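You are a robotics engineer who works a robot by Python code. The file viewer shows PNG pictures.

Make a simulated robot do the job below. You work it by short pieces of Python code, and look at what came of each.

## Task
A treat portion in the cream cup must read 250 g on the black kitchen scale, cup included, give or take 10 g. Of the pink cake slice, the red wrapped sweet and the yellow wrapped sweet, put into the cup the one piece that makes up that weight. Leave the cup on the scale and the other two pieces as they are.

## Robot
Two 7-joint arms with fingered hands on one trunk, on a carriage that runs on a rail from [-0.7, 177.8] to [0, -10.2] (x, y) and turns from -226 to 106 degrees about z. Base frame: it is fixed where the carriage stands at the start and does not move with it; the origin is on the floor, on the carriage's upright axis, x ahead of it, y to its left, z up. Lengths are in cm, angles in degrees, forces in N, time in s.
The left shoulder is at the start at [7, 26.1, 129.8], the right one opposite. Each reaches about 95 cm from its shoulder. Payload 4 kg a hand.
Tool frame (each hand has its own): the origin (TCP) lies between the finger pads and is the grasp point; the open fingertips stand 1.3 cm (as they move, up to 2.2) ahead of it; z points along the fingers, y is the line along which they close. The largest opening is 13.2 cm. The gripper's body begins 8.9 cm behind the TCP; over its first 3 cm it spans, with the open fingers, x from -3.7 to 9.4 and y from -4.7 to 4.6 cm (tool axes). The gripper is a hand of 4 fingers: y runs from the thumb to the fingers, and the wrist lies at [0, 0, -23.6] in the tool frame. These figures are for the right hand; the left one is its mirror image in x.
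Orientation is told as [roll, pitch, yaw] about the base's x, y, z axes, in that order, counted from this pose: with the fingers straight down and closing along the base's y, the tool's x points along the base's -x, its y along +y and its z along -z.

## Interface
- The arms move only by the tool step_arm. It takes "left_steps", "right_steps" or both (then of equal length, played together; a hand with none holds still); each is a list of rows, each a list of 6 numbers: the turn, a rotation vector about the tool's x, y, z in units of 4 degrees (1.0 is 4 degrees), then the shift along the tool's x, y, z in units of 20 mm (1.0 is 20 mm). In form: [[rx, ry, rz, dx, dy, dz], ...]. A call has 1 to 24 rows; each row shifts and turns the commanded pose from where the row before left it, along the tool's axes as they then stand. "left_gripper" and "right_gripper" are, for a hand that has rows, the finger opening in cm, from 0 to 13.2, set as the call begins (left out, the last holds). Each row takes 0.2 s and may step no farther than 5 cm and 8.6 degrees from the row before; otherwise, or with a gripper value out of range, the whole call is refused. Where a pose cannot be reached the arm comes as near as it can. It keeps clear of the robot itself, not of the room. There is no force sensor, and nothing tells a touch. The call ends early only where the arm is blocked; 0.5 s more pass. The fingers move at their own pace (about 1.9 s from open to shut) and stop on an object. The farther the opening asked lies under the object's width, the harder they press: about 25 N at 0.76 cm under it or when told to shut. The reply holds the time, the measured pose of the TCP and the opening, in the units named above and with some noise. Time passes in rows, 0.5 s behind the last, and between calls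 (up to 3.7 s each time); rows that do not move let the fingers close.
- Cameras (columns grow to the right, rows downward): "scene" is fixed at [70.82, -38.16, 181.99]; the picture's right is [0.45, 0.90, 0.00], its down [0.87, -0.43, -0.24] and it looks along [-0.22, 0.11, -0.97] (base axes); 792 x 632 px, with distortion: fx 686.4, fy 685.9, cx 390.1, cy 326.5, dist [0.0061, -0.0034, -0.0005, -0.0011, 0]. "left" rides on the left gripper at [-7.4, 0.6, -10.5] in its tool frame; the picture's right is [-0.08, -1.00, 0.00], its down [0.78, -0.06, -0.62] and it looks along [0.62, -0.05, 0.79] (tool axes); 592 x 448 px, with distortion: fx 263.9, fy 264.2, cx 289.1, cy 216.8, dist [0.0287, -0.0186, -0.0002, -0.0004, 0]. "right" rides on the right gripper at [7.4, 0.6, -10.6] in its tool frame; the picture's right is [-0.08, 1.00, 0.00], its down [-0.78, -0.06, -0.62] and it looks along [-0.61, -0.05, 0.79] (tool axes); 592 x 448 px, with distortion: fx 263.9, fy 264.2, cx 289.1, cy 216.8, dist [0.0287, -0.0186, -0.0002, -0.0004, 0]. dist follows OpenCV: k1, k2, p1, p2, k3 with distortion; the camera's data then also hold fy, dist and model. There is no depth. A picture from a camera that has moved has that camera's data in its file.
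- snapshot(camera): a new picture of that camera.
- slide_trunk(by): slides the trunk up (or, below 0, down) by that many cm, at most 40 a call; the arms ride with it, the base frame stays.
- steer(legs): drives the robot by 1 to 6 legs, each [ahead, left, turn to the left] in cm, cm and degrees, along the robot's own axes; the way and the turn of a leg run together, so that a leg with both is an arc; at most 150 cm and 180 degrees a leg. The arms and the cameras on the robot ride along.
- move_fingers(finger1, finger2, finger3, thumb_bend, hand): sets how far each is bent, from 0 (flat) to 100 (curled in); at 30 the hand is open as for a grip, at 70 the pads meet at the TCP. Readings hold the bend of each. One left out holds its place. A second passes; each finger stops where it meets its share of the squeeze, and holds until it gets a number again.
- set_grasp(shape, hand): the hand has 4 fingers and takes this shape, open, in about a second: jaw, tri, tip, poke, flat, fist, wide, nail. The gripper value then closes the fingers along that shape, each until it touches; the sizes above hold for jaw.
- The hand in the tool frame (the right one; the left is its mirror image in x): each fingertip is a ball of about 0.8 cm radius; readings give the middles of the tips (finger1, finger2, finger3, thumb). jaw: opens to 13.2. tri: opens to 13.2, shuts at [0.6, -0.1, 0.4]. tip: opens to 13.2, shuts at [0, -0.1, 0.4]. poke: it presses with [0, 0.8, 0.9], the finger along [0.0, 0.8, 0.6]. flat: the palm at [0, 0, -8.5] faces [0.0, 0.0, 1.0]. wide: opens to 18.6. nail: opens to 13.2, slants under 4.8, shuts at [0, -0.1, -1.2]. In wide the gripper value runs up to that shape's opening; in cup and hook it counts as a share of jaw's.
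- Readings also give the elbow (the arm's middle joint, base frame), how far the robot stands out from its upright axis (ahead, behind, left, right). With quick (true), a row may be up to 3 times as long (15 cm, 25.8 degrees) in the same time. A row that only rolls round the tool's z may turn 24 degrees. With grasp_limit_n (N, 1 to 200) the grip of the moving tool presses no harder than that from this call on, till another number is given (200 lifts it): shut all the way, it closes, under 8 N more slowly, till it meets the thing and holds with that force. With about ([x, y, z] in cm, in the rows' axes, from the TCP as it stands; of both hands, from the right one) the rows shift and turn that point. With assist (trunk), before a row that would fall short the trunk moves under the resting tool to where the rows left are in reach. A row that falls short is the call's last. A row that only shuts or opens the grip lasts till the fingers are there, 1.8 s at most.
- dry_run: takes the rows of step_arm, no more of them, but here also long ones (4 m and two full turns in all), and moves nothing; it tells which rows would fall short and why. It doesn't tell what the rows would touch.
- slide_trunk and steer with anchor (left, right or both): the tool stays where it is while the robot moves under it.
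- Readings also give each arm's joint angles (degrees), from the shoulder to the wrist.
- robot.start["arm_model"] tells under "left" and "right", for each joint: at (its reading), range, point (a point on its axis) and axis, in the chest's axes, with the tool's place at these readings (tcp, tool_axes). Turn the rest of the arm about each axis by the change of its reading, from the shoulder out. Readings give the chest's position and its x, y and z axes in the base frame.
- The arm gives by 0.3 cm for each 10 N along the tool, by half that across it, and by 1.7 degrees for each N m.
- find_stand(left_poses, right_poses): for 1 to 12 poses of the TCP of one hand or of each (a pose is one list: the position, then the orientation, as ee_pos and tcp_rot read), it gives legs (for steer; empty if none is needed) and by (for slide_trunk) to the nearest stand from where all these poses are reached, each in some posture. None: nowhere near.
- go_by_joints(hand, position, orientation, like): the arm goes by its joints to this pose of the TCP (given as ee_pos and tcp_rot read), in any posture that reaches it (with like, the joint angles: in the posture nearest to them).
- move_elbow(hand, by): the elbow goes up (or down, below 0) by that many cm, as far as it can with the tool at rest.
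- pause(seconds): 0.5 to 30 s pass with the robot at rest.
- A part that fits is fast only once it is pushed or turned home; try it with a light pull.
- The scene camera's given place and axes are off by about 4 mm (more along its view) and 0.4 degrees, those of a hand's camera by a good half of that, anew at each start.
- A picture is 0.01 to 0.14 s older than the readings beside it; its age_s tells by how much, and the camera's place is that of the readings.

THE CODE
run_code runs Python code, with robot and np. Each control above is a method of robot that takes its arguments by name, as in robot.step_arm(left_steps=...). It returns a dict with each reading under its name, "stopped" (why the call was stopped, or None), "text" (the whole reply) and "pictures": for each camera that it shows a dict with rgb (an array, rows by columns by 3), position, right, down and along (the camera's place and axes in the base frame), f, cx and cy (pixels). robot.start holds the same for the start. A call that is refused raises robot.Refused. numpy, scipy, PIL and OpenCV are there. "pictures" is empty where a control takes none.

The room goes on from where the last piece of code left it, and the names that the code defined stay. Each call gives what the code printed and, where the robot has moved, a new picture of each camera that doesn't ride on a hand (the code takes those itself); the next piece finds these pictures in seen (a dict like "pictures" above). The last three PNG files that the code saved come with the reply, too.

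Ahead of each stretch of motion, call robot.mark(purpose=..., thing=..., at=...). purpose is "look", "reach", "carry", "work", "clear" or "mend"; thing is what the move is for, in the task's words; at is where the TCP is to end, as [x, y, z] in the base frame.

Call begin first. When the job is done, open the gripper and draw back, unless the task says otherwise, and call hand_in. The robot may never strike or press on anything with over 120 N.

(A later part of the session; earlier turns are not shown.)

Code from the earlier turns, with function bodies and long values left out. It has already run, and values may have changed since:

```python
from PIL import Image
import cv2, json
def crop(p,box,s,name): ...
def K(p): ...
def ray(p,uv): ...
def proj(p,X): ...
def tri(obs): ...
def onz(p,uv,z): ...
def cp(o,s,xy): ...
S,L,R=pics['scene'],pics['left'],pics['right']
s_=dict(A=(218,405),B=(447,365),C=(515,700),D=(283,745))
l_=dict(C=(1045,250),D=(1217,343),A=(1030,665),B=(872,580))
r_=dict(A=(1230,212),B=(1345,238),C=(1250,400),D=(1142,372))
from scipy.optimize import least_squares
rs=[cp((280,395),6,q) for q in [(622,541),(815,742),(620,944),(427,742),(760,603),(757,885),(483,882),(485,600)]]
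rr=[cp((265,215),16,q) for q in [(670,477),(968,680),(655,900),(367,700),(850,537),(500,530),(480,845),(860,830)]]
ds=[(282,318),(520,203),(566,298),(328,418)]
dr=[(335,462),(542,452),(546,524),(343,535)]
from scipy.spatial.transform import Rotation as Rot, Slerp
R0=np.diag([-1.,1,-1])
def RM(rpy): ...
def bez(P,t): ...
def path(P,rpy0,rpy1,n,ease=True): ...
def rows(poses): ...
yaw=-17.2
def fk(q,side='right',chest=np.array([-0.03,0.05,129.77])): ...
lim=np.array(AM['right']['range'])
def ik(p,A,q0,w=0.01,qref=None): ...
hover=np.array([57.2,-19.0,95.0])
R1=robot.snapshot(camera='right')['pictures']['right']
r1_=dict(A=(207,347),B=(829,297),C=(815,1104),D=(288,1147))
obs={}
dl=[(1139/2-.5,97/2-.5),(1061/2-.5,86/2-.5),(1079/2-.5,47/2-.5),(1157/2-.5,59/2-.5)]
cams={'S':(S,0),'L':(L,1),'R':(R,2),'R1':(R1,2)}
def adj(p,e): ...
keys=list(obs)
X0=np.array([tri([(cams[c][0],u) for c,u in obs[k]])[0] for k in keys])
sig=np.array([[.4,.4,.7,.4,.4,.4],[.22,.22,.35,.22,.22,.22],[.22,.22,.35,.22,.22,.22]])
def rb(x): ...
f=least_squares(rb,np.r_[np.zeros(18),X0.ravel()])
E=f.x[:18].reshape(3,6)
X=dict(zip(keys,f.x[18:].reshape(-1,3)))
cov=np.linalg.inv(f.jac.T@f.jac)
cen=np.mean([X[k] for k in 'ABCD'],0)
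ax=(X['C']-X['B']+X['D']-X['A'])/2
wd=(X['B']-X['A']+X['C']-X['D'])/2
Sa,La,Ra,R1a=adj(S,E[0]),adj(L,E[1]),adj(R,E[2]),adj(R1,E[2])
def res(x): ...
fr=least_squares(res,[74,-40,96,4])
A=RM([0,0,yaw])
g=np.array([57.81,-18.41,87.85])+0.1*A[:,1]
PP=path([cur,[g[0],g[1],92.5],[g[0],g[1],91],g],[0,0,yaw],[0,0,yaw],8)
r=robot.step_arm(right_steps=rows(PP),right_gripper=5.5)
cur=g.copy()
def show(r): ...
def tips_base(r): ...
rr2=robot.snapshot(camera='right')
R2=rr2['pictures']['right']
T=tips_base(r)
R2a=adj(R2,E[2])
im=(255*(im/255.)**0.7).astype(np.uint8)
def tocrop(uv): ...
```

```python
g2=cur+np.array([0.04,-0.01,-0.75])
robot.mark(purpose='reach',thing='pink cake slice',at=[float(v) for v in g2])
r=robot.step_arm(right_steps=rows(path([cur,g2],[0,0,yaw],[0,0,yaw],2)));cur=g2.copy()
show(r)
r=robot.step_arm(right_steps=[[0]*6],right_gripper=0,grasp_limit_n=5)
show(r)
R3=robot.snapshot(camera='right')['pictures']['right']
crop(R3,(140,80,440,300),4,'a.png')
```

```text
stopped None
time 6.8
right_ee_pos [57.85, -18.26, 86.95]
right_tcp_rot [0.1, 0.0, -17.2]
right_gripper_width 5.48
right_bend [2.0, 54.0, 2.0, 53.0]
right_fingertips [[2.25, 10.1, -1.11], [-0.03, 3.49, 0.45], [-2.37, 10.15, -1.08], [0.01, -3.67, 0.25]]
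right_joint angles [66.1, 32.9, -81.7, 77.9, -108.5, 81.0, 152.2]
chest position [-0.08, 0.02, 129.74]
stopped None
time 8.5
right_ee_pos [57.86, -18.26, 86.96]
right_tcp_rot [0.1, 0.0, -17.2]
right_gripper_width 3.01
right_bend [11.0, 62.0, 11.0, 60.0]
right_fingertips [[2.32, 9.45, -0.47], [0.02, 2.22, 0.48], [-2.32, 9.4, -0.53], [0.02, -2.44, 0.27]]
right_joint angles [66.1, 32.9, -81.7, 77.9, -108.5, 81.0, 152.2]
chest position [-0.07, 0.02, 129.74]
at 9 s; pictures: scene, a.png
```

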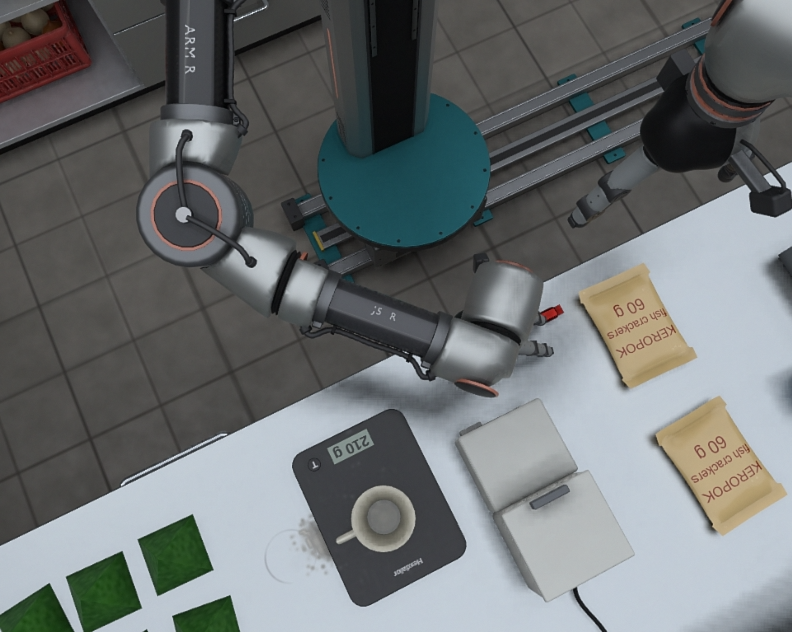

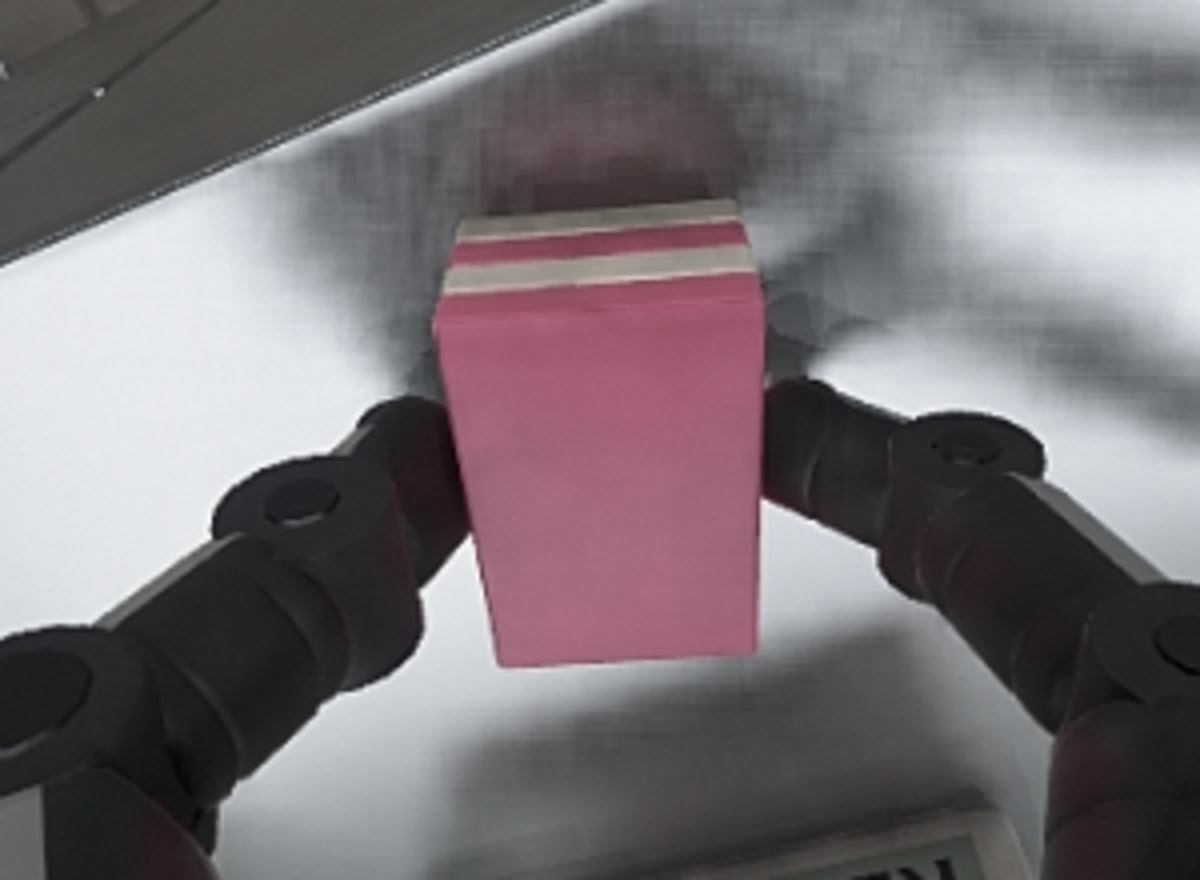

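```python
over=np.array([72.9,-40.2,98.6])
PP=path([cur,[57.9,-18.4,97.5],[64,-29,104],over],[0,0,yaw],[0,0,yaw],16)
for p,_ in PP: print(p)
d=robot.dry_run(right_steps=rows(PP+[(over-[0,0,4.5],A)]));print(d['text'])
if 'every row' in d['text']:
    robot.mark(purpose='carry',thing='pink cake slice',at=[73.0,-40.3,94.4])
    r=robot.step_arm(right_steps=rows(PP));cur=over.copy()
    show(r)
    R4=robot.snapshot(camera='right')['pictures']['right']
    crop(R4,(0,0,592,448),2,'a.png')
    crop(R4,(170,60,410,280),6,'b.png')
```

```text
[ 57.88 -18.32  87.1 ]
[ 57.89 -18.35  87.92]
[ 57.97 -18.5   89.25]
[ 58.2  -18.88  90.98]
[ 58.64 -19.63  92.96]
[ 59.36 -20.82  94.99]
[ 60.38 -22.46  96.86]
[ 61.65 -24.46  98.4 ]
[ 63.12 -26.7   99.53]
[ 64.7  -29.05 100.23]
[ 66.3  -31.36 100.52]
[ 67.86 -33.55 100.48]
[ 69.31 -35.53 100.2 ]
[ 70.59 -37.22  99.77]
[ 71.64 -38.59  99.3 ]
[ 72.42 -39.6   98.88]
[ 72.9 -40.2  98.6]
every row is in reach
right fingertips at the last pose, as now bent (base frame): [[73.5, -30.5, 94.6], [73.5, -38.1, 93.6], [77.9, -31.9, 94.6], [72.1, -42.6, 93.8]]
stopped None
time 12.1
right_ee_pos [72.81, -40.12, 98.57]
right_tcp_rot [0.3, 0.1, -17.2]
right_gripper_width 2.98
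right_bend [22.0, 62.0, 22.0, 60.0]
right_fingertips [[2.35, 8.33, 0.3], [0.02, 2.22, 0.48], [-2.28, 8.28, 0.24], [0.02, -2.44, 0.27]]
right_joint angles [79.6, 32.0, -75.3, 32.1, -102.2, 87.4, 106.5]
chest position [-0.06, 0.02, 129.74]
at 12 s; pictures: scene, a.png, b.png
```

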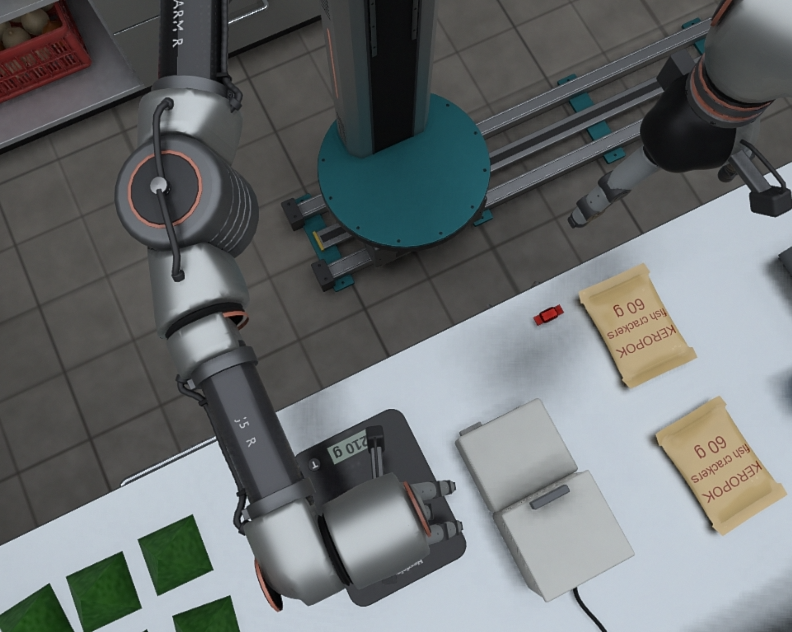

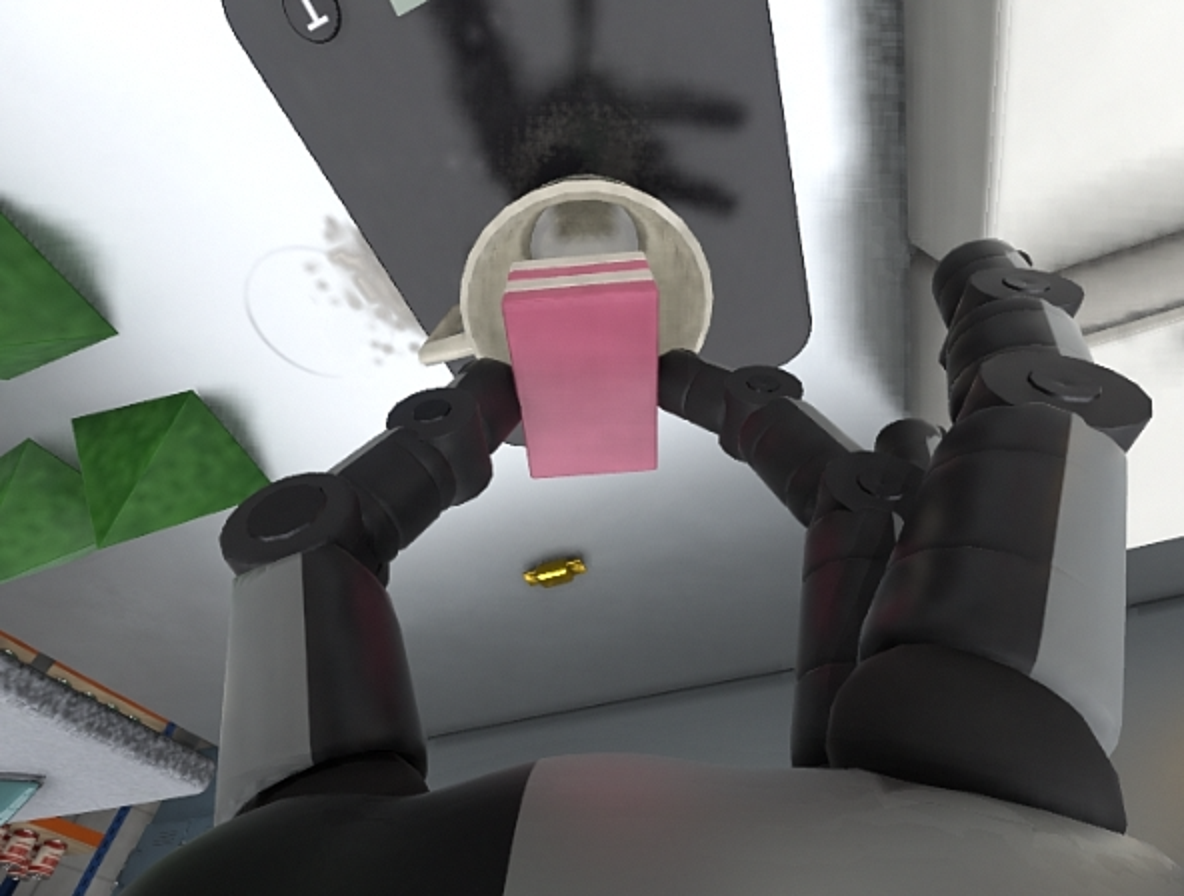

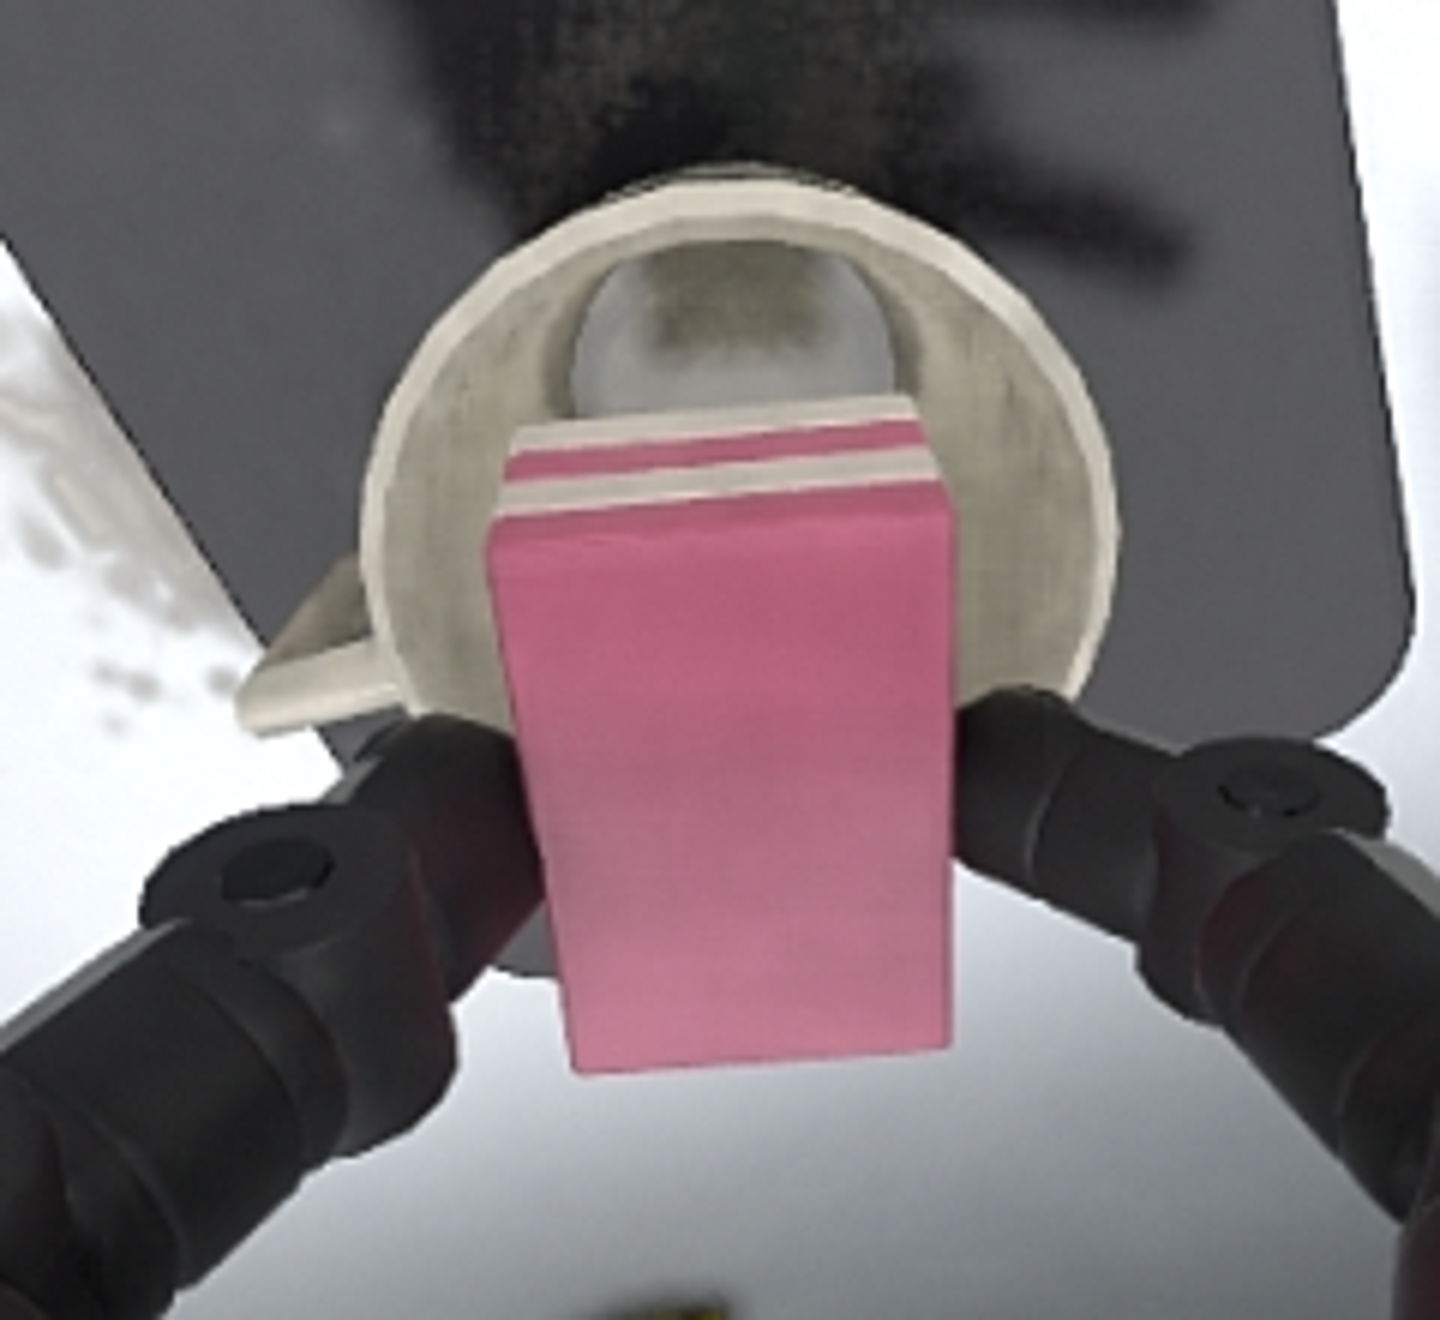

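```python
R4a=adj(R4,E[2])
r4o=[cp((170,60),6,q) for q in [(750,177),(600,205),(490,268),(400,385),(361,530),(375,640),(900,212),(1030,303),(1100,425),(1119,535),(1100,650)]]
r4i=[cp((170,60),6,q) for q in [(750,216),(600,243),(500,305),(420,410),(385,530),(400,640),(890,245),(1010,325),(1075,435),(1096,535),(1078,650)]]
def res(x):
    o=[np.linalg.norm(onz(p,u,x[2])[:2]-x[:2])-x[3] for p,us in ((Sa,rs),(Ra,rr)) for u in us]
    o=list(np.array(o)*0.5)
    o+=[np.linalg.norm(onz(R4a,u,x[2])[:2]-x[:2])-x[3] for u in r4o]
    o+=[np.linalg.norm(onz(R4a,u,x[2])[:2]-x[:2])-x[4] for u in r4i]
    return o
fr=least_squares(res,[73,-40,93.5,4,3.6]);print('rim',fr.x,np.round(fr.fun,2))
for z in (93.2,93.5,93.8):
    ff=least_squares(lambda x:[np.linalg.norm(onz(R4a,u,z)[:2]-x[:2])-x[2] for u in r4o],[73,-40,4]);print(z,ff.x,np.abs(ff.fun).max())
bt=[cp((170,60),6,q) for q in [(573,390),(585,320),(620,268),(850,265),(885,315),(897,380)]]
for z in (86.9,87.2,87.5):
    ff=least_squares(lambda x:[np.linalg.norm(onz(R4a,u,z)[:2]-x[:2])-x[2] for u in bt],[73,-40,2.3]);print('bottom',z,ff.x,np.abs(ff.fun).max())
ck=[cp((170,60),6,q) for q in [(487,553),(956,518),(951,1047),(574,1075)]]
def model(x):
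    M=Rot.from_euler('xyz',x[3:],degrees=True).as_matrix()
    return x[:3]+np.array([[-1,-1,0],[-1,1,0],[1,1,0],[1,-1,0]])*[4.915/2,3.34/2,0]@M.T
fc=least_squares(lambda x:np.r_[(proj(R4a,model(x))-ck).ravel(),x[3]*.3],[72.8,-40.2,99,0,0,yaw]);print('cake top',fc.x,np.round(fc.fun,2))
print('cam',R4['position'],'tcp from cam',R4['position']-RM(r['right_tcp_rot'])@np.array([7.4,.6,-10.6]))
for uv in [(512,427),(908,393)]:
    k=0 if uv[0]<600 else 1
    c=model(fc.x)[k];M=Rot.from_euler('xyz',fc.x[3:],degrees=True).as_matrix()
    hs=np.arange(1.5,4,.02);d=[np.linalg.norm(proj(R4a,c-h*M[:,2])[0]-cp((170,60),6,uv)) for h in hs];print('thick',hs[np.argmin(d)],min(d))
```

```text
rim [ 73.15 -40.34  93.45   4.02   3.75] [ 0.03 -0.04 -0.01  0.06 -0.02 -0.05  0.01  0.05  0.07 -0.05  0.03  0.06
 -0.14 -0.02 -0.06 -0.15  0.03  0.01  0.01 -0.02 -0.01  0.01  0.01  0.02
  0.    0.01  0.03 -0.03 -0.03 -0.03 -0.03  0.01  0.   -0.02  0.02  0.01
  0.04  0.06]
93.2 [ 73.27 -40.37   4.09] 0.024679975837583967
93.5 [ 73.13 -40.32   4.01] 0.024217115834048286
93.8 [ 73.   -40.27   3.94] 0.023754257611907192
bottom 86.9 [ 73.3  -40.39   2.27] 0.01167885257207546
bottom 87.2 [ 73.2  -40.35   2.24] 0.011521711323383421
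bottom 87.5 [ 73.1  -40.31   2.21] 0.011364570074064329
cake top [ 72.78 -40.19  98.64  -1.02  -1.53 -17.39] [-0.12  0.12  0.11 -0.2  -0.32  0.31  0.33 -0.21 -0.31]
cam [ 65.94 -37.54 109.36] tcp from cam [ 72.83 -40.24  98.74]
thick 2.640000000000001 1.1523265628822683
thick 2.780000000000001 0.8274757564700066
at 12 s; pictures: none, as the robot has not moved
```

```python
R5=robot.snapshot(camera='right')['pictures']['right']
def pinkbox(p):
    a=p['rgb'].astype(int);m=(a[...,0]-a[...,1]>35)&(a[...,2]>a[...,1])
    n,lab,st,ce=cv2.connectedComponentsWithStats(m.astype(np.uint8));i=1+np.argmax(st[1:,4]);return st[i],ce[i]
print(pinkbox(R3),pinkbox(R4),pinkbox(R5))
low=cur+np.array([0.37,-0.14,-4.25])
PP=path([cur,[low[0],low[1],97.5],low],[0,0,yaw],[0,0,yaw],7)
robot.mark(purpose='carry',thing='pink cake slice',at=[float(v) for v in low])
r=robot.step_arm(right_steps=rows(PP));cur=low.copy()
show(r)
R6=robot.snapshot(camera='right')['pictures']['right']
print(pinkbox(R6))
crop(R6,(170,60,410,280),6,'b.png')
```

```text
(array([ 248,  148,   83,   99, 7040], dtype=int32), array([292.4 , 195.36])) (array([ 251,  140,   79,   99, 6732], dtype=int32), array([292.75, 187.44])) (array([ 251,  140,   79,   99, 6699], dtype=int32), array([292.76, 187.43]))
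stopped None
time 14.0
right_ee_pos [73.19, -40.36, 94.62]
right_tcp_rot [0.2, -0.1, -17.2]
right_gripper_width 3.0
right_bend [22.0, 62.0, 22.0, 60.0]
right_fingertips [[2.35, 8.33, 0.3], [0.02, 2.22, 0.48], [-2.28, 8.28, 0.24], [0.02, -2.44, 0.27]]
right_joint angles [77.0, 29.0, -75.2, 25.7, -102.3, 83.3, 103.2]
chest position [-0.06, 0.03, 129.59]
(array([ 250,  143,   81,  101, 6983], dtype=int32), array([292.98, 191.81]))
at 14 s; pictures: scene, b.png
```

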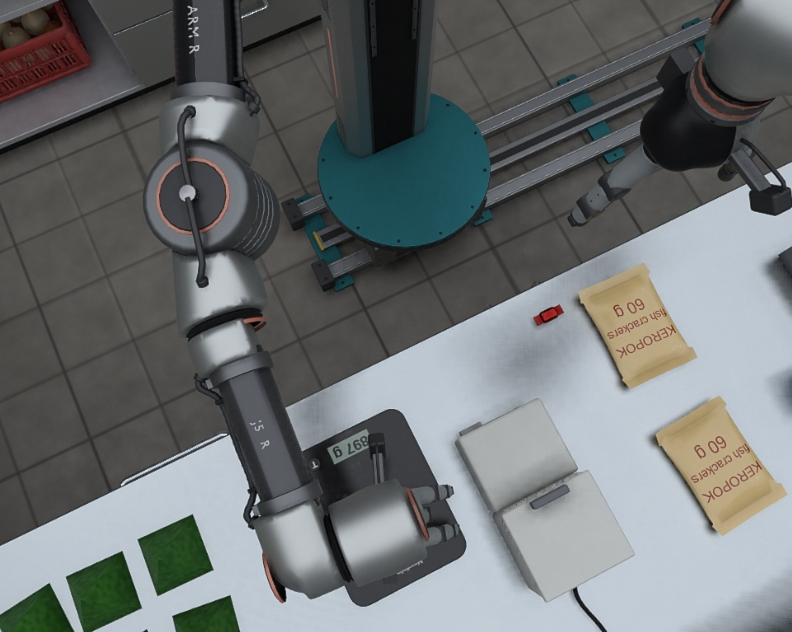

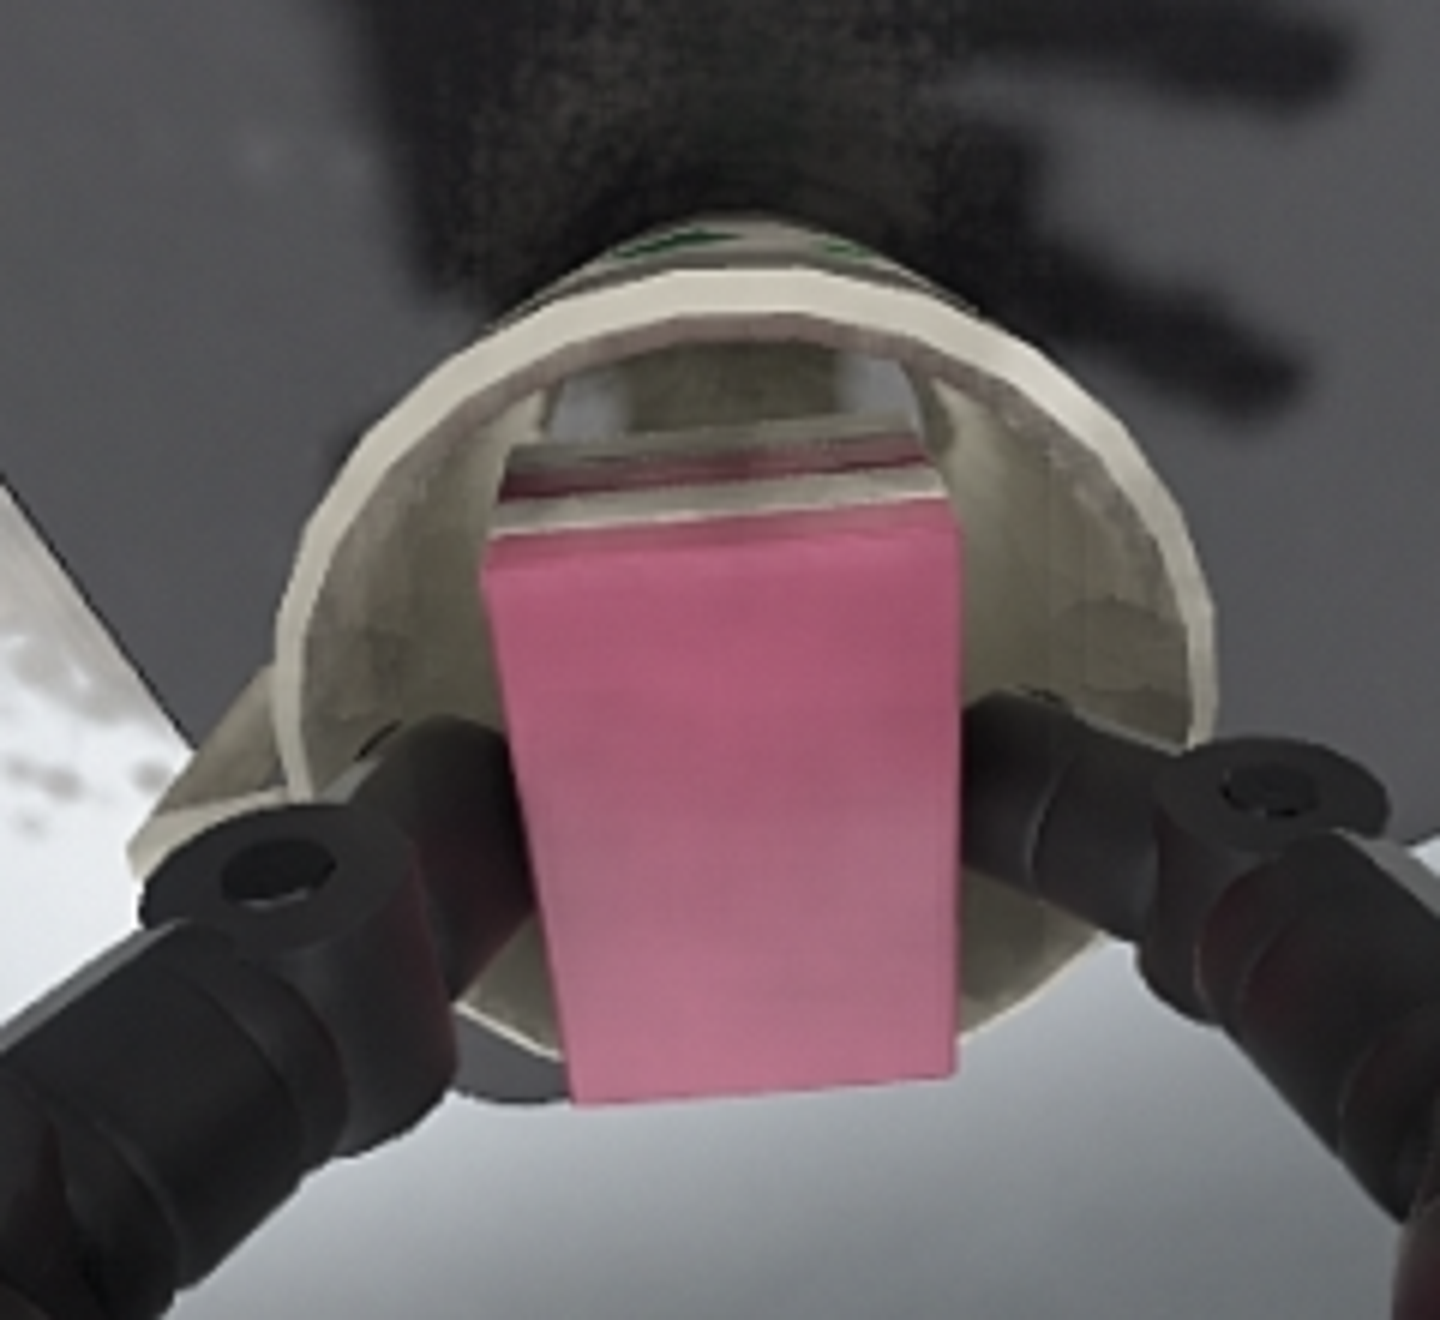

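```python
R6a=adj(R6,E[2])
r6o=[cp((170,60),6,q) for q in [(750,268),(600,290),(450,358),(362,440),(303,535),(276,640),(287,780),(915,290),(1030,347),(1125,440),(1185,530),(1213,620),(1215,720),(1040,990),(500,1030)]]
ff=least_squares(lambda x:[np.linalg.norm(onz(R6a,u,x[2])[:2]-x[:2])-4.02 for u in r6o],[73,-40,93.5]);print('rim',ff.x,np.round(ff.fun,2))
ck6=[cp((170,60),6,q) for q in [(482,575),(962,537),(957,1075),(573,1107)]]
fc=least_squares(lambda x:np.r_[(proj(R6a,model(x))-ck6).ravel(),x[3]*.3],[73,-40.2,95,0,0,yaw]);print('cake top',fc.x,np.round(fc.fun,2))
tcp=R6['position']-RM(r['right_tcp_rot'])@np.array([7.4,.6,-10.6]);print('tcp',tcp,'top in tool',A.T@(fc.x[:3]-tcp))
crop(seen['scene'],(300,410,420,490),10,'a.png')
```

```text
rim [ 73.3  -40.48  93.31] [-0.02 -0.03 -0.   -0.    0.01  0.01  0.01  0.01  0.01 -0.03  0.01  0.03
  0.04 -0.04 -0.  ]
cake top [ 73.2  -40.44  95.02  -1.59  -2.29 -17.41] [-0.1   0.15  0.07 -0.21 -0.24  0.38  0.27 -0.3  -0.48]
tcp [ 73.27 -40.49  94.78] top in tool [ 0.08  0.03 -0.23]
at 14 s; pictures: a.png
```

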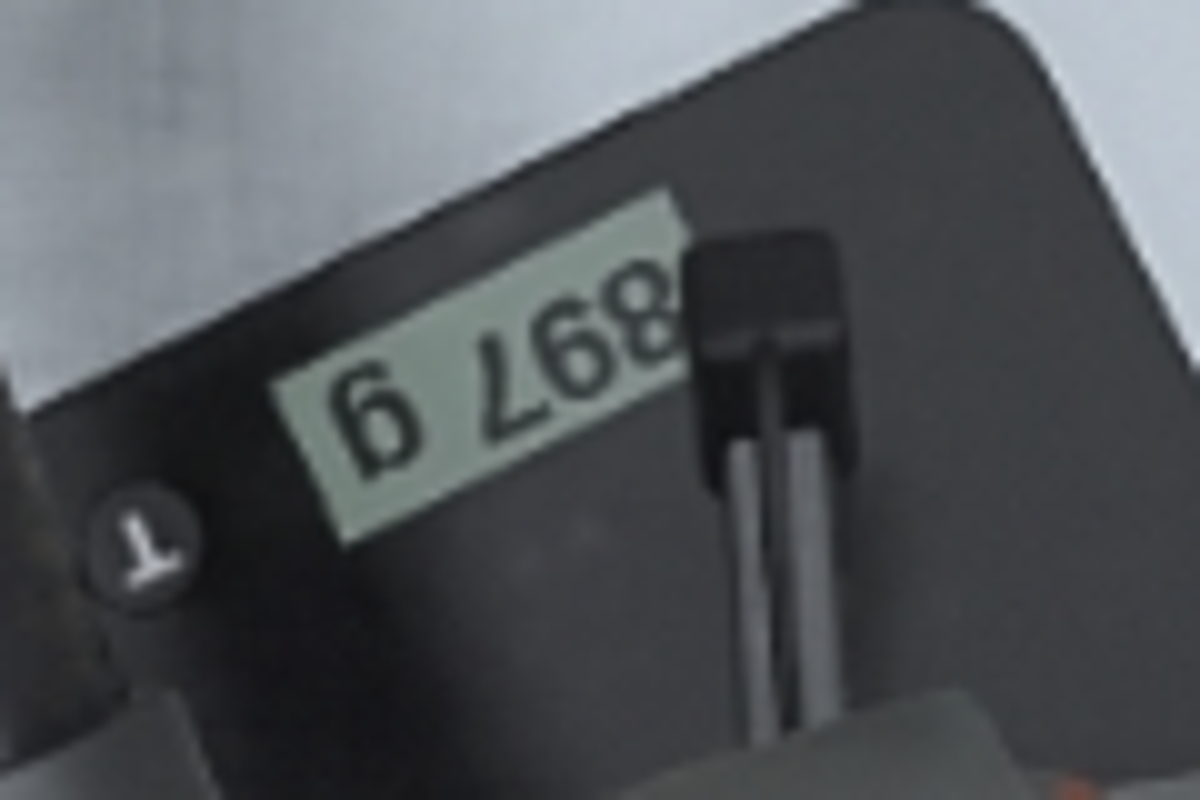

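```python
sil=[cp((265,215),16,q) for q in [(385,625),(400,545),(418,480),(450,385),(470,325),(500,272),(560,225),(650,205),(740,222),(800,268),(832,330),(860,395),(895,470),(925,540),(945,600)]]
cx=np.array([73.1,-40.4])
for z in np.arange(86.7,93.6,0.75):
    d=[np.linalg.norm(onz(Ra,u,z)[:2]-cx) for u in sil]
    print(round(z,2),round(min(d[:7]),2),round(min(d[8:]),2))
def RP(th): return Rot.from_euler('z',yaw,degrees=True).as_matrix()@Rot.from_euler('y',-th,degrees=True).as_matrix()@R0
fw=np.array([np.cos(np.radians(yaw)),np.sin(np.radians(yaw)),0])
ct=np.array([0.08,0.0,1.15])   # cake centre in tool frame
c0=cur+A@ct
TH=75
c1=np.array([c0[0],c0[1],94.55])+0.2*fw
n=20
us=np.linspace(0,1,n+1)
def ss(x): x=np.clip(x,0,1);return 3*x*x-2*x**3
PP=[]
for u in us:
    th=TH*(0.6*ss((u-0.1)/0.82)+0.4*np.clip((u-0.1)/0.82,0,1))
    z=c0[2]+(96.2-c0[2])*ss(u/0.25)+(c1[2]-96.2)*ss((u-0.68)/0.32)
    c=c0+(c1-c0)*ss(u);c[2]=z
    M=RP(th);p=c-M@ct;PP.append((p,M))
    cs=np.array([c+M@[a*2.46,b*1.67,d*1.38] for a in(-1,1) for b in (-1,1) for d in(-1,1)])
    lo=cs[np.argmin(cs[:,2])]
    print(round(th),p,'cake low',round(lo[2],2),'r',round(np.linalg.norm(lo[:2]-c0[:2]),2),'cam low',(p+M@[9.4,.6,-8.9]))
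print(robot.dry_run(right_steps=rows(PP))['text'])
q=np.array(r['right_joint angles'])
for p,M in PP[::4]:
    q,e=ik(p,M,q,0.002);print(np.round(q),round(e,2),fk(q)[2][3],fk(q)[2][5])
```

```text
86.7 2.67 2.71
87.45 2.91 2.82
88.2 3.02 3.01
88.95 3.28 3.12
89.7 3.39 3.36
90.45 3.55 3.45
91.2 3.67 3.65
91.95 3.83 3.75
92.7 3.87 3.83
93.45 4.06 4.0
0 [ 73.27 -40.34  94.35] cake low 91.82 r 2.97 cam low [ 64.47 -36.99 103.25]
0 [ 73.27 -40.34  94.66] cake low 92.13 r 2.97 cam low [ 64.47 -36.99 103.56]
0 [ 73.28 -40.34  95.41] cake low 92.88 r 2.98 cam low [ 64.47 -36.99 104.31]
2 [ 73.24 -40.33  96.3 ] cake low 93.67 r 2.92 cam low [ 64.1  -36.87 104.81]
6 [ 73.18 -40.31  97.04] cake low 94.28 r 2.84 cam low [ 63.61 -36.72 105.  ]
9 [ 73.12 -40.29  97.35] cake low 94.43 r 2.74 cam low [ 63.04 -36.55 104.58]
14 [ 73.04 -40.27  97.34] cake low 94.26 r 2.61 cam low [ 62.45 -36.36 103.69]
19 [ 72.96 -40.24  97.31] cake low 94.09 r 2.47 cam low [ 61.87 -36.18 102.64]
25 [ 72.87 -40.22  97.28] cake low 93.92 r 2.31 cam low [ 61.34 -36.02 101.45]
30 [ 72.78 -40.19  97.23] cake low 93.76 r 2.14 cam low [ 60.91 -35.89 100.15]
36 [ 72.7  -40.16  97.17] cake low 93.63 r 1.98 cam low [ 60.61 -35.79  98.78]
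42 [ 72.62 -40.14  97.11] cake low 93.52 r 1.84 cam low [ 60.44 -35.74  97.37]
48 [ 72.55 -40.12  97.03] cake low 93.45 r 1.74 cam low [ 60.4  -35.73  95.98]
54 [ 72.49 -40.1   96.95] cake low 93.4 r 1.68 cam low [ 60.5  -35.76  94.64]
59 [ 72.44 -40.08  96.84] cake low 93.36 r 1.67 cam low [ 60.7  -35.82  93.38]
64 [ 72.4  -40.07  96.58] cake low 93.18 r 1.7 cam low [ 60.99 -35.91  92.08]
68 [ 72.37 -40.06  96.18] cake low 92.88 r 1.75 cam low [ 61.31 -36.01  90.8 ]
72 [ 72.36 -40.06  95.74] cake low 92.53 r 1.82 cam low [ 61.62 -36.11  89.65]
74 [ 72.34 -40.05  95.32] cake low 92.19 r 1.87 cam low [ 61.89 -36.19  88.7 ]
75 [ 72.34 -40.05  95.03] cake low 91.92 r 1.89 cam low [ 61.98 -36.22  88.26]
75 [ 72.34 -40.05  94.92] cake low 91.82 r 1.9 cam low [ 61.98 -36.22  88.15]
right hand would fall short: row 15, 16, 17, 18 (row 15: joint 5, 7 at its end (1 is at the shoulder); short by 0.3 cm and 4.0 degrees; another posture of the arm reaches the last pose; with assist the robot looks for a place from which the rows are in reach)
right fingertips at the last pose, as now bent (base frame): [[74.4, -32.0, 92.6], [73.4, -38.1, 94.8], [75.5, -32.4, 97.1], [71.9, -42.5, 94.8]]
[  77.   29.  -75.   25. -102.   83.  103.] 0.0 [ 40.4  -41.23 122.71] [ 73.27 -40.34 117.98]
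[  77.   36.  -76.   40. -104.   81.  111.] 0.0 [ 38.4  -45.28 123.43] [ 71.02 -39.64 120.56]
[  73.   47.  -76.   68. -117.   68.  130.] 0.0 [ 33.56 -51.36 122.65] [ 63.46 -37.3  118.76]
[  66.   54.  -74.   89. -146.   59.  155.] 0.0 [ 29.6  -54.34 120.53] [ 55.75 -34.92 112.81]
[  69.   55.  -84.   94. -163.   55.  171.] 4.62 [ 29.23 -54.96 121.59] [ 53.45 -35.   109.49]
[  70.   55.  -85.   93. -163.   52.  171.] 8.38 [ 29.3  -54.97 121.83] [ 53.86 -35.74 109.25]
at 14 s; pictures: scene
```

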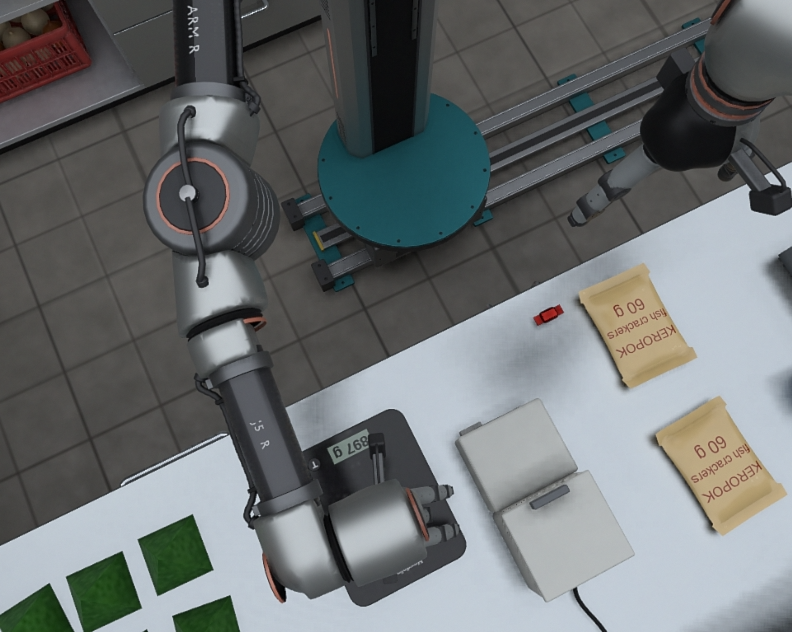

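```python
def RPY(th,ps): return Rot.from_euler('z',ps,degrees=True).as_matrix()@Rot.from_euler('y',-th,degrees=True).as_matrix()@R0
def tip_path(TH,ps1,n=20,lead=0.0,zc=94.6):
    fw1=np.array([np.cos(np.radians(ps1)),np.sin(np.radians(ps1)),0])
    c1=np.array([c0[0],c0[1],zc])+0.2*fw1
    PP=[]
    for u in np.linspace(0,1,n+1):
        w=(u-0.1)/0.82;s=0.6*ss(w)+0.4*np.clip(w,0,1)
        w2=(u-0.1)/(0.82-lead);s2=0.6*ss(w2)+0.4*np.clip(w2,0,1)
        z=c0[2]+(96.1-c0[2])*ss(u/0.25)+(c1[2]-96.1)*ss((u-0.68)/0.32)
        c=c0+(c1-c0)*ss(u);c[2]=z
        M=RPY(TH*s,yaw+(ps1-yaw)*s2);PP.append((c-M@ct,M))
    return PP
for ps in (-60,-45,-30,-5,5,15,25,35,45,60):
    PP=tip_path(75,ps)
    t=robot.dry_run(right_steps=rows(PP))['text'].split('\n')[0]
    q=np.array(r['right_joint angles']);mx=0
    for p,M in PP:
        qn,e=ik(p,M,q,0.002);mx=max(mx,np.abs(qn-q).max());q=qn
    print(ps,t[:150],'|',np.round(q),round(e,2),round(mx))
```

```text
-60 right hand would fall short: row 13, 14, 15, 16, 17, 18 (row 13: joint 5, 7 at its end (1 is at the shoulder); short by 0.1 cm and 3.0 degrees; anothe | [  72.   29.  -79.   63. -163.   92.  171.] 12.77 14
-45 right hand would fall short: row 14, 15, 16, 17, 18 (row 14: joint 5, 7 at its end (1 is at the shoulder); short by 0.2 cm and 5.0 degrees; another po | [  69.   41.  -78.   81. -163.   82.  171.] 11.15 11
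-30 right hand would fall short: row 15, 16, 17, 18 (row 15: joint 5, 7 at its end (1 is at the shoulder); short by 0.3 cm and 5.0 degrees; another postur | [  68.   50.  -80.   90. -163.   67.  171.] 9.53 9
-5 every row is in reach | [  11.   27.    1.   91. -163.   28.  100.] 0.0 60
5 every row is in reach | [  21.   50.  -27.   88. -163.   17.  128.] 0.0 22
15 every row is in reach | [  37.   60.  -53.   82. -155.    2.  132.] 0.0 7
25 every row is in reach | [ 18.  41. -20.  69. -58.  24.   7.] 0.0 32
35 every row is in reach | [ 23.  42. -24.  61. -48.  38.  -3.] 0.0 22
45 every row is in reach | [ 31.  42. -30.  48. -44.  53. -11.] 0.0 20
60 every row is in reach | [ 55.  31. -49.   4. -37.  85. -28.] 0.01 18
at 14 s; pictures: scene
```

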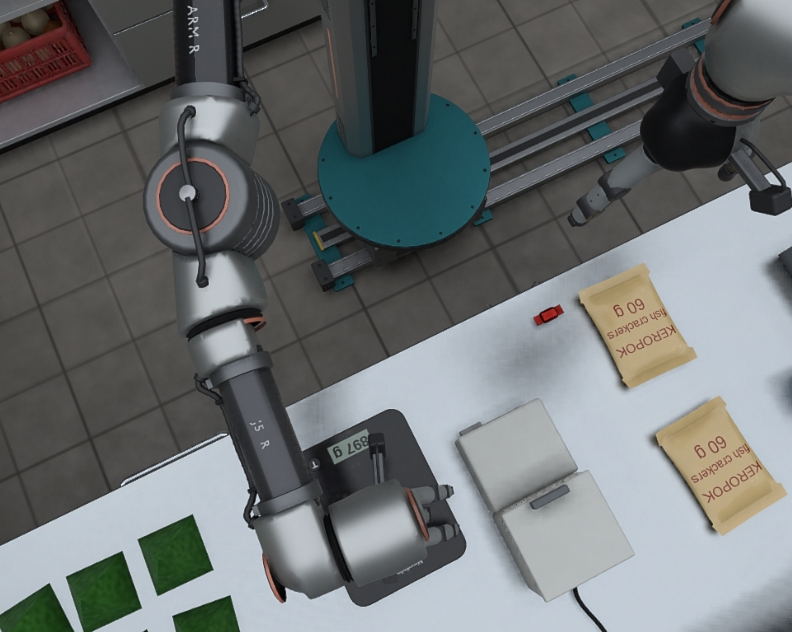

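```python
print('tare',onz(Sa,cp((280,395),6,(207,418)),87.0),'corners',onz(Sa,cp((280,395),6,(75,420)),86.7),onz(Sa,cp((280,395),6,(740,120)),86.7))
for ps,lead in ((0,0.2),(10,0.2),(30,0.25),(40,0.25),(45,0.2),(50,0.1)):
    PP=tip_path(72,ps,n=22,lead=lead)
    rw=np.array(rows(PP))
    t=robot.dry_run(right_steps=rows(PP))['text'].split('\n')[0]
    q=np.array(r['right_joint angles']);Q=[]
    for p,M in PP:
        qr=q.copy();qr[2]=0.7*q[2]+0.3*-72
        def rr_(x):
            a,B,_=fk(x);return np.r_[a-p,Rot.from_matrix(B@M.T).as_rotvec()*30,np.array([1,1,4,1,1,1,1])*0.001*(x-qr)]
        q=least_squares(rr_,np.clip(q,lim[:,0]+2,lim[:,1]-2),bounds=(lim[:,0]+1,lim[:,1]-1)).x;Q.append(q)
    Q=np.array(Q)
    p,M=PP[-1]
    print(ps,t[:60],'maxrot',np.linalg.norm(rw[:,:3],axis=1).max()*4,'end',np.round(Q[-1]),'min q6',Q[:,5].min().round(),'min q4',Q[:,3].min().round(),'maxstep',np.abs(np.diff(Q,axis=0)).max().round(),'cam',p+M@[9.4,.6,-8.9],'elbow',fk(Q[-1])[2][3])
```

```text
tare [ 62.73 -45.9   87.  ] corners [ 61.42 -48.63  86.7 ] [ 61.99 -32.01  86.7 ]
0 every row is in reach maxrot 5.3992621678048565 end [  18.   45.  -19.   91. -163.   27.  122.] min q6 27.0 min q4 25.0 maxstep 30.0 cam [ 60.96 -39.72  88.84] elbow [ 18.22 -51.49 104.78]
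10 every row is in reach maxrot 5.737093007099065 end [  36.   59.  -49.   87. -163.   13.  141.] min q6 13.0 min q4 25.0 maxstep 14.0 cam [ 61.04 -41.85  88.84] elbow [ 21.11 -56.76 113.79]
30 every row is in reach maxrot 6.965448472289961 end [ 37.  59. -65.  80.  17.  12. -43.] min q6 12.0 min q4 25.0 maxstep 16.0 cam [ 62.3  -45.92  88.84] elbow [ 21.11 -56.47 113.25]
40 every row is in reach maxrot 7.699535832970845 end [ 43.  56. -71.  66.  -1.  31. -27.] min q6 30.0 min q4 25.0 maxstep 14.0 cam [ 63.43 -47.72  88.84] elbow [ 23.44 -55.46 113.58]
45 every row is in reach maxrot 7.767733679265798 end [ 45.  54. -71.  58.  -6.  40. -24.] min q6 39.0 min q4 25.0 maxstep 15.0 cam [ 64.12 -48.55  88.84] elbow [ 24.87 -54.46 113.31]
50 every row is in reach maxrot 7.542476998529399 end [ 47.  51. -71.  49. -10.  50. -23.] min q6 35.0 min q4 25.0 maxstep 17.0 cam [ 64.87 -49.31  88.84] elbow [ 26.62 -53.06 112.97]
at 14 s; pictures: scene
```

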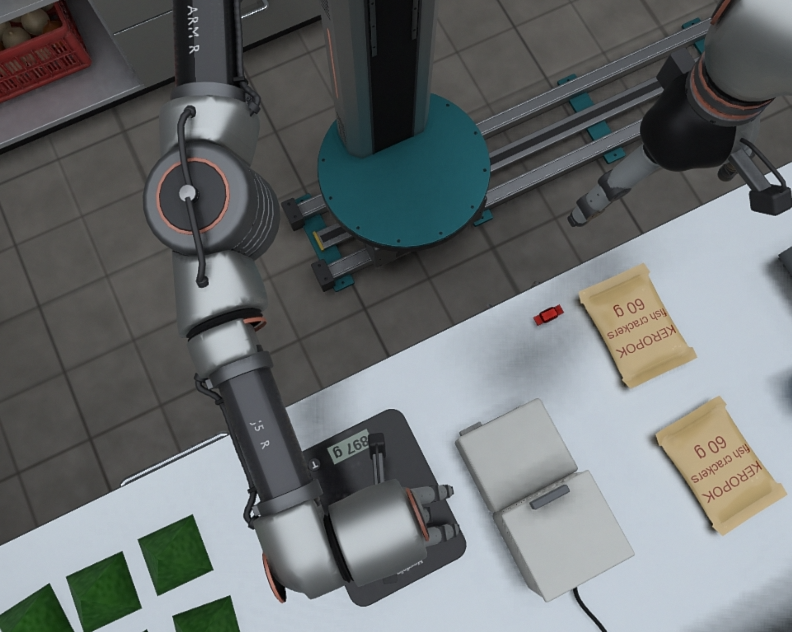

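```python
PP=tip_path(72,45,n=24,lead=0.2,zc=94.55)
d=robot.dry_run(right_steps=rows(PP));print(d['text']);print(PP[-1][0])
if 'every row' in d['text']:
    robot.mark(purpose='mend',thing='pink cake slice',at=[float(v) for v in PP[-1][0]])
    r=robot.step_arm(right_steps=rows(PP));cur,Acur=PP[-1]
    show(r)
    R7=robot.snapshot(camera='right')['pictures']['right']
    print(pinkbox(R7))
    crop(R7,(0,0,592,448),2,'a.png')
    crop(seen['scene'] if False else robot.snapshot(camera='scene')['pictures']['scene'],(280,400,480,600),6,'b.png')
```

```text
every row is in reach
right fingertips at the last pose, as now bent (base frame): [[66.3, -35.4, 92.8], [71.4, -39.0, 94.9], [67.3, -34.4, 97.1], [74.5, -42.5, 94.9]]
[ 72.58 -40.93  94.98]
stopped None
time 18.9
right_ee_pos [72.6, -40.89, 95.07]
right_tcp_rot [0.2, -71.7, 44.5]
right_gripper_width 2.98
right_bend [22.0, 62.0, 22.0, 60.0]
right_fingertips [[2.35, 8.33, 0.3], [0.02, 2.22, 0.48], [-2.28, 8.28, 0.24], [-0.01, -2.46, 0.44]]
right_joint angles [33.0, 44.8, -35.5, 51.1, -43.0, 49.7, -7.3]
chest position [-0.04, 0.08, 129.67]
(array([ 257,  184,   73,   59, 3656], dtype=int32), array([295.  , 212.89]))
at 19 s; pictures: scene, a.png, b.png
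```

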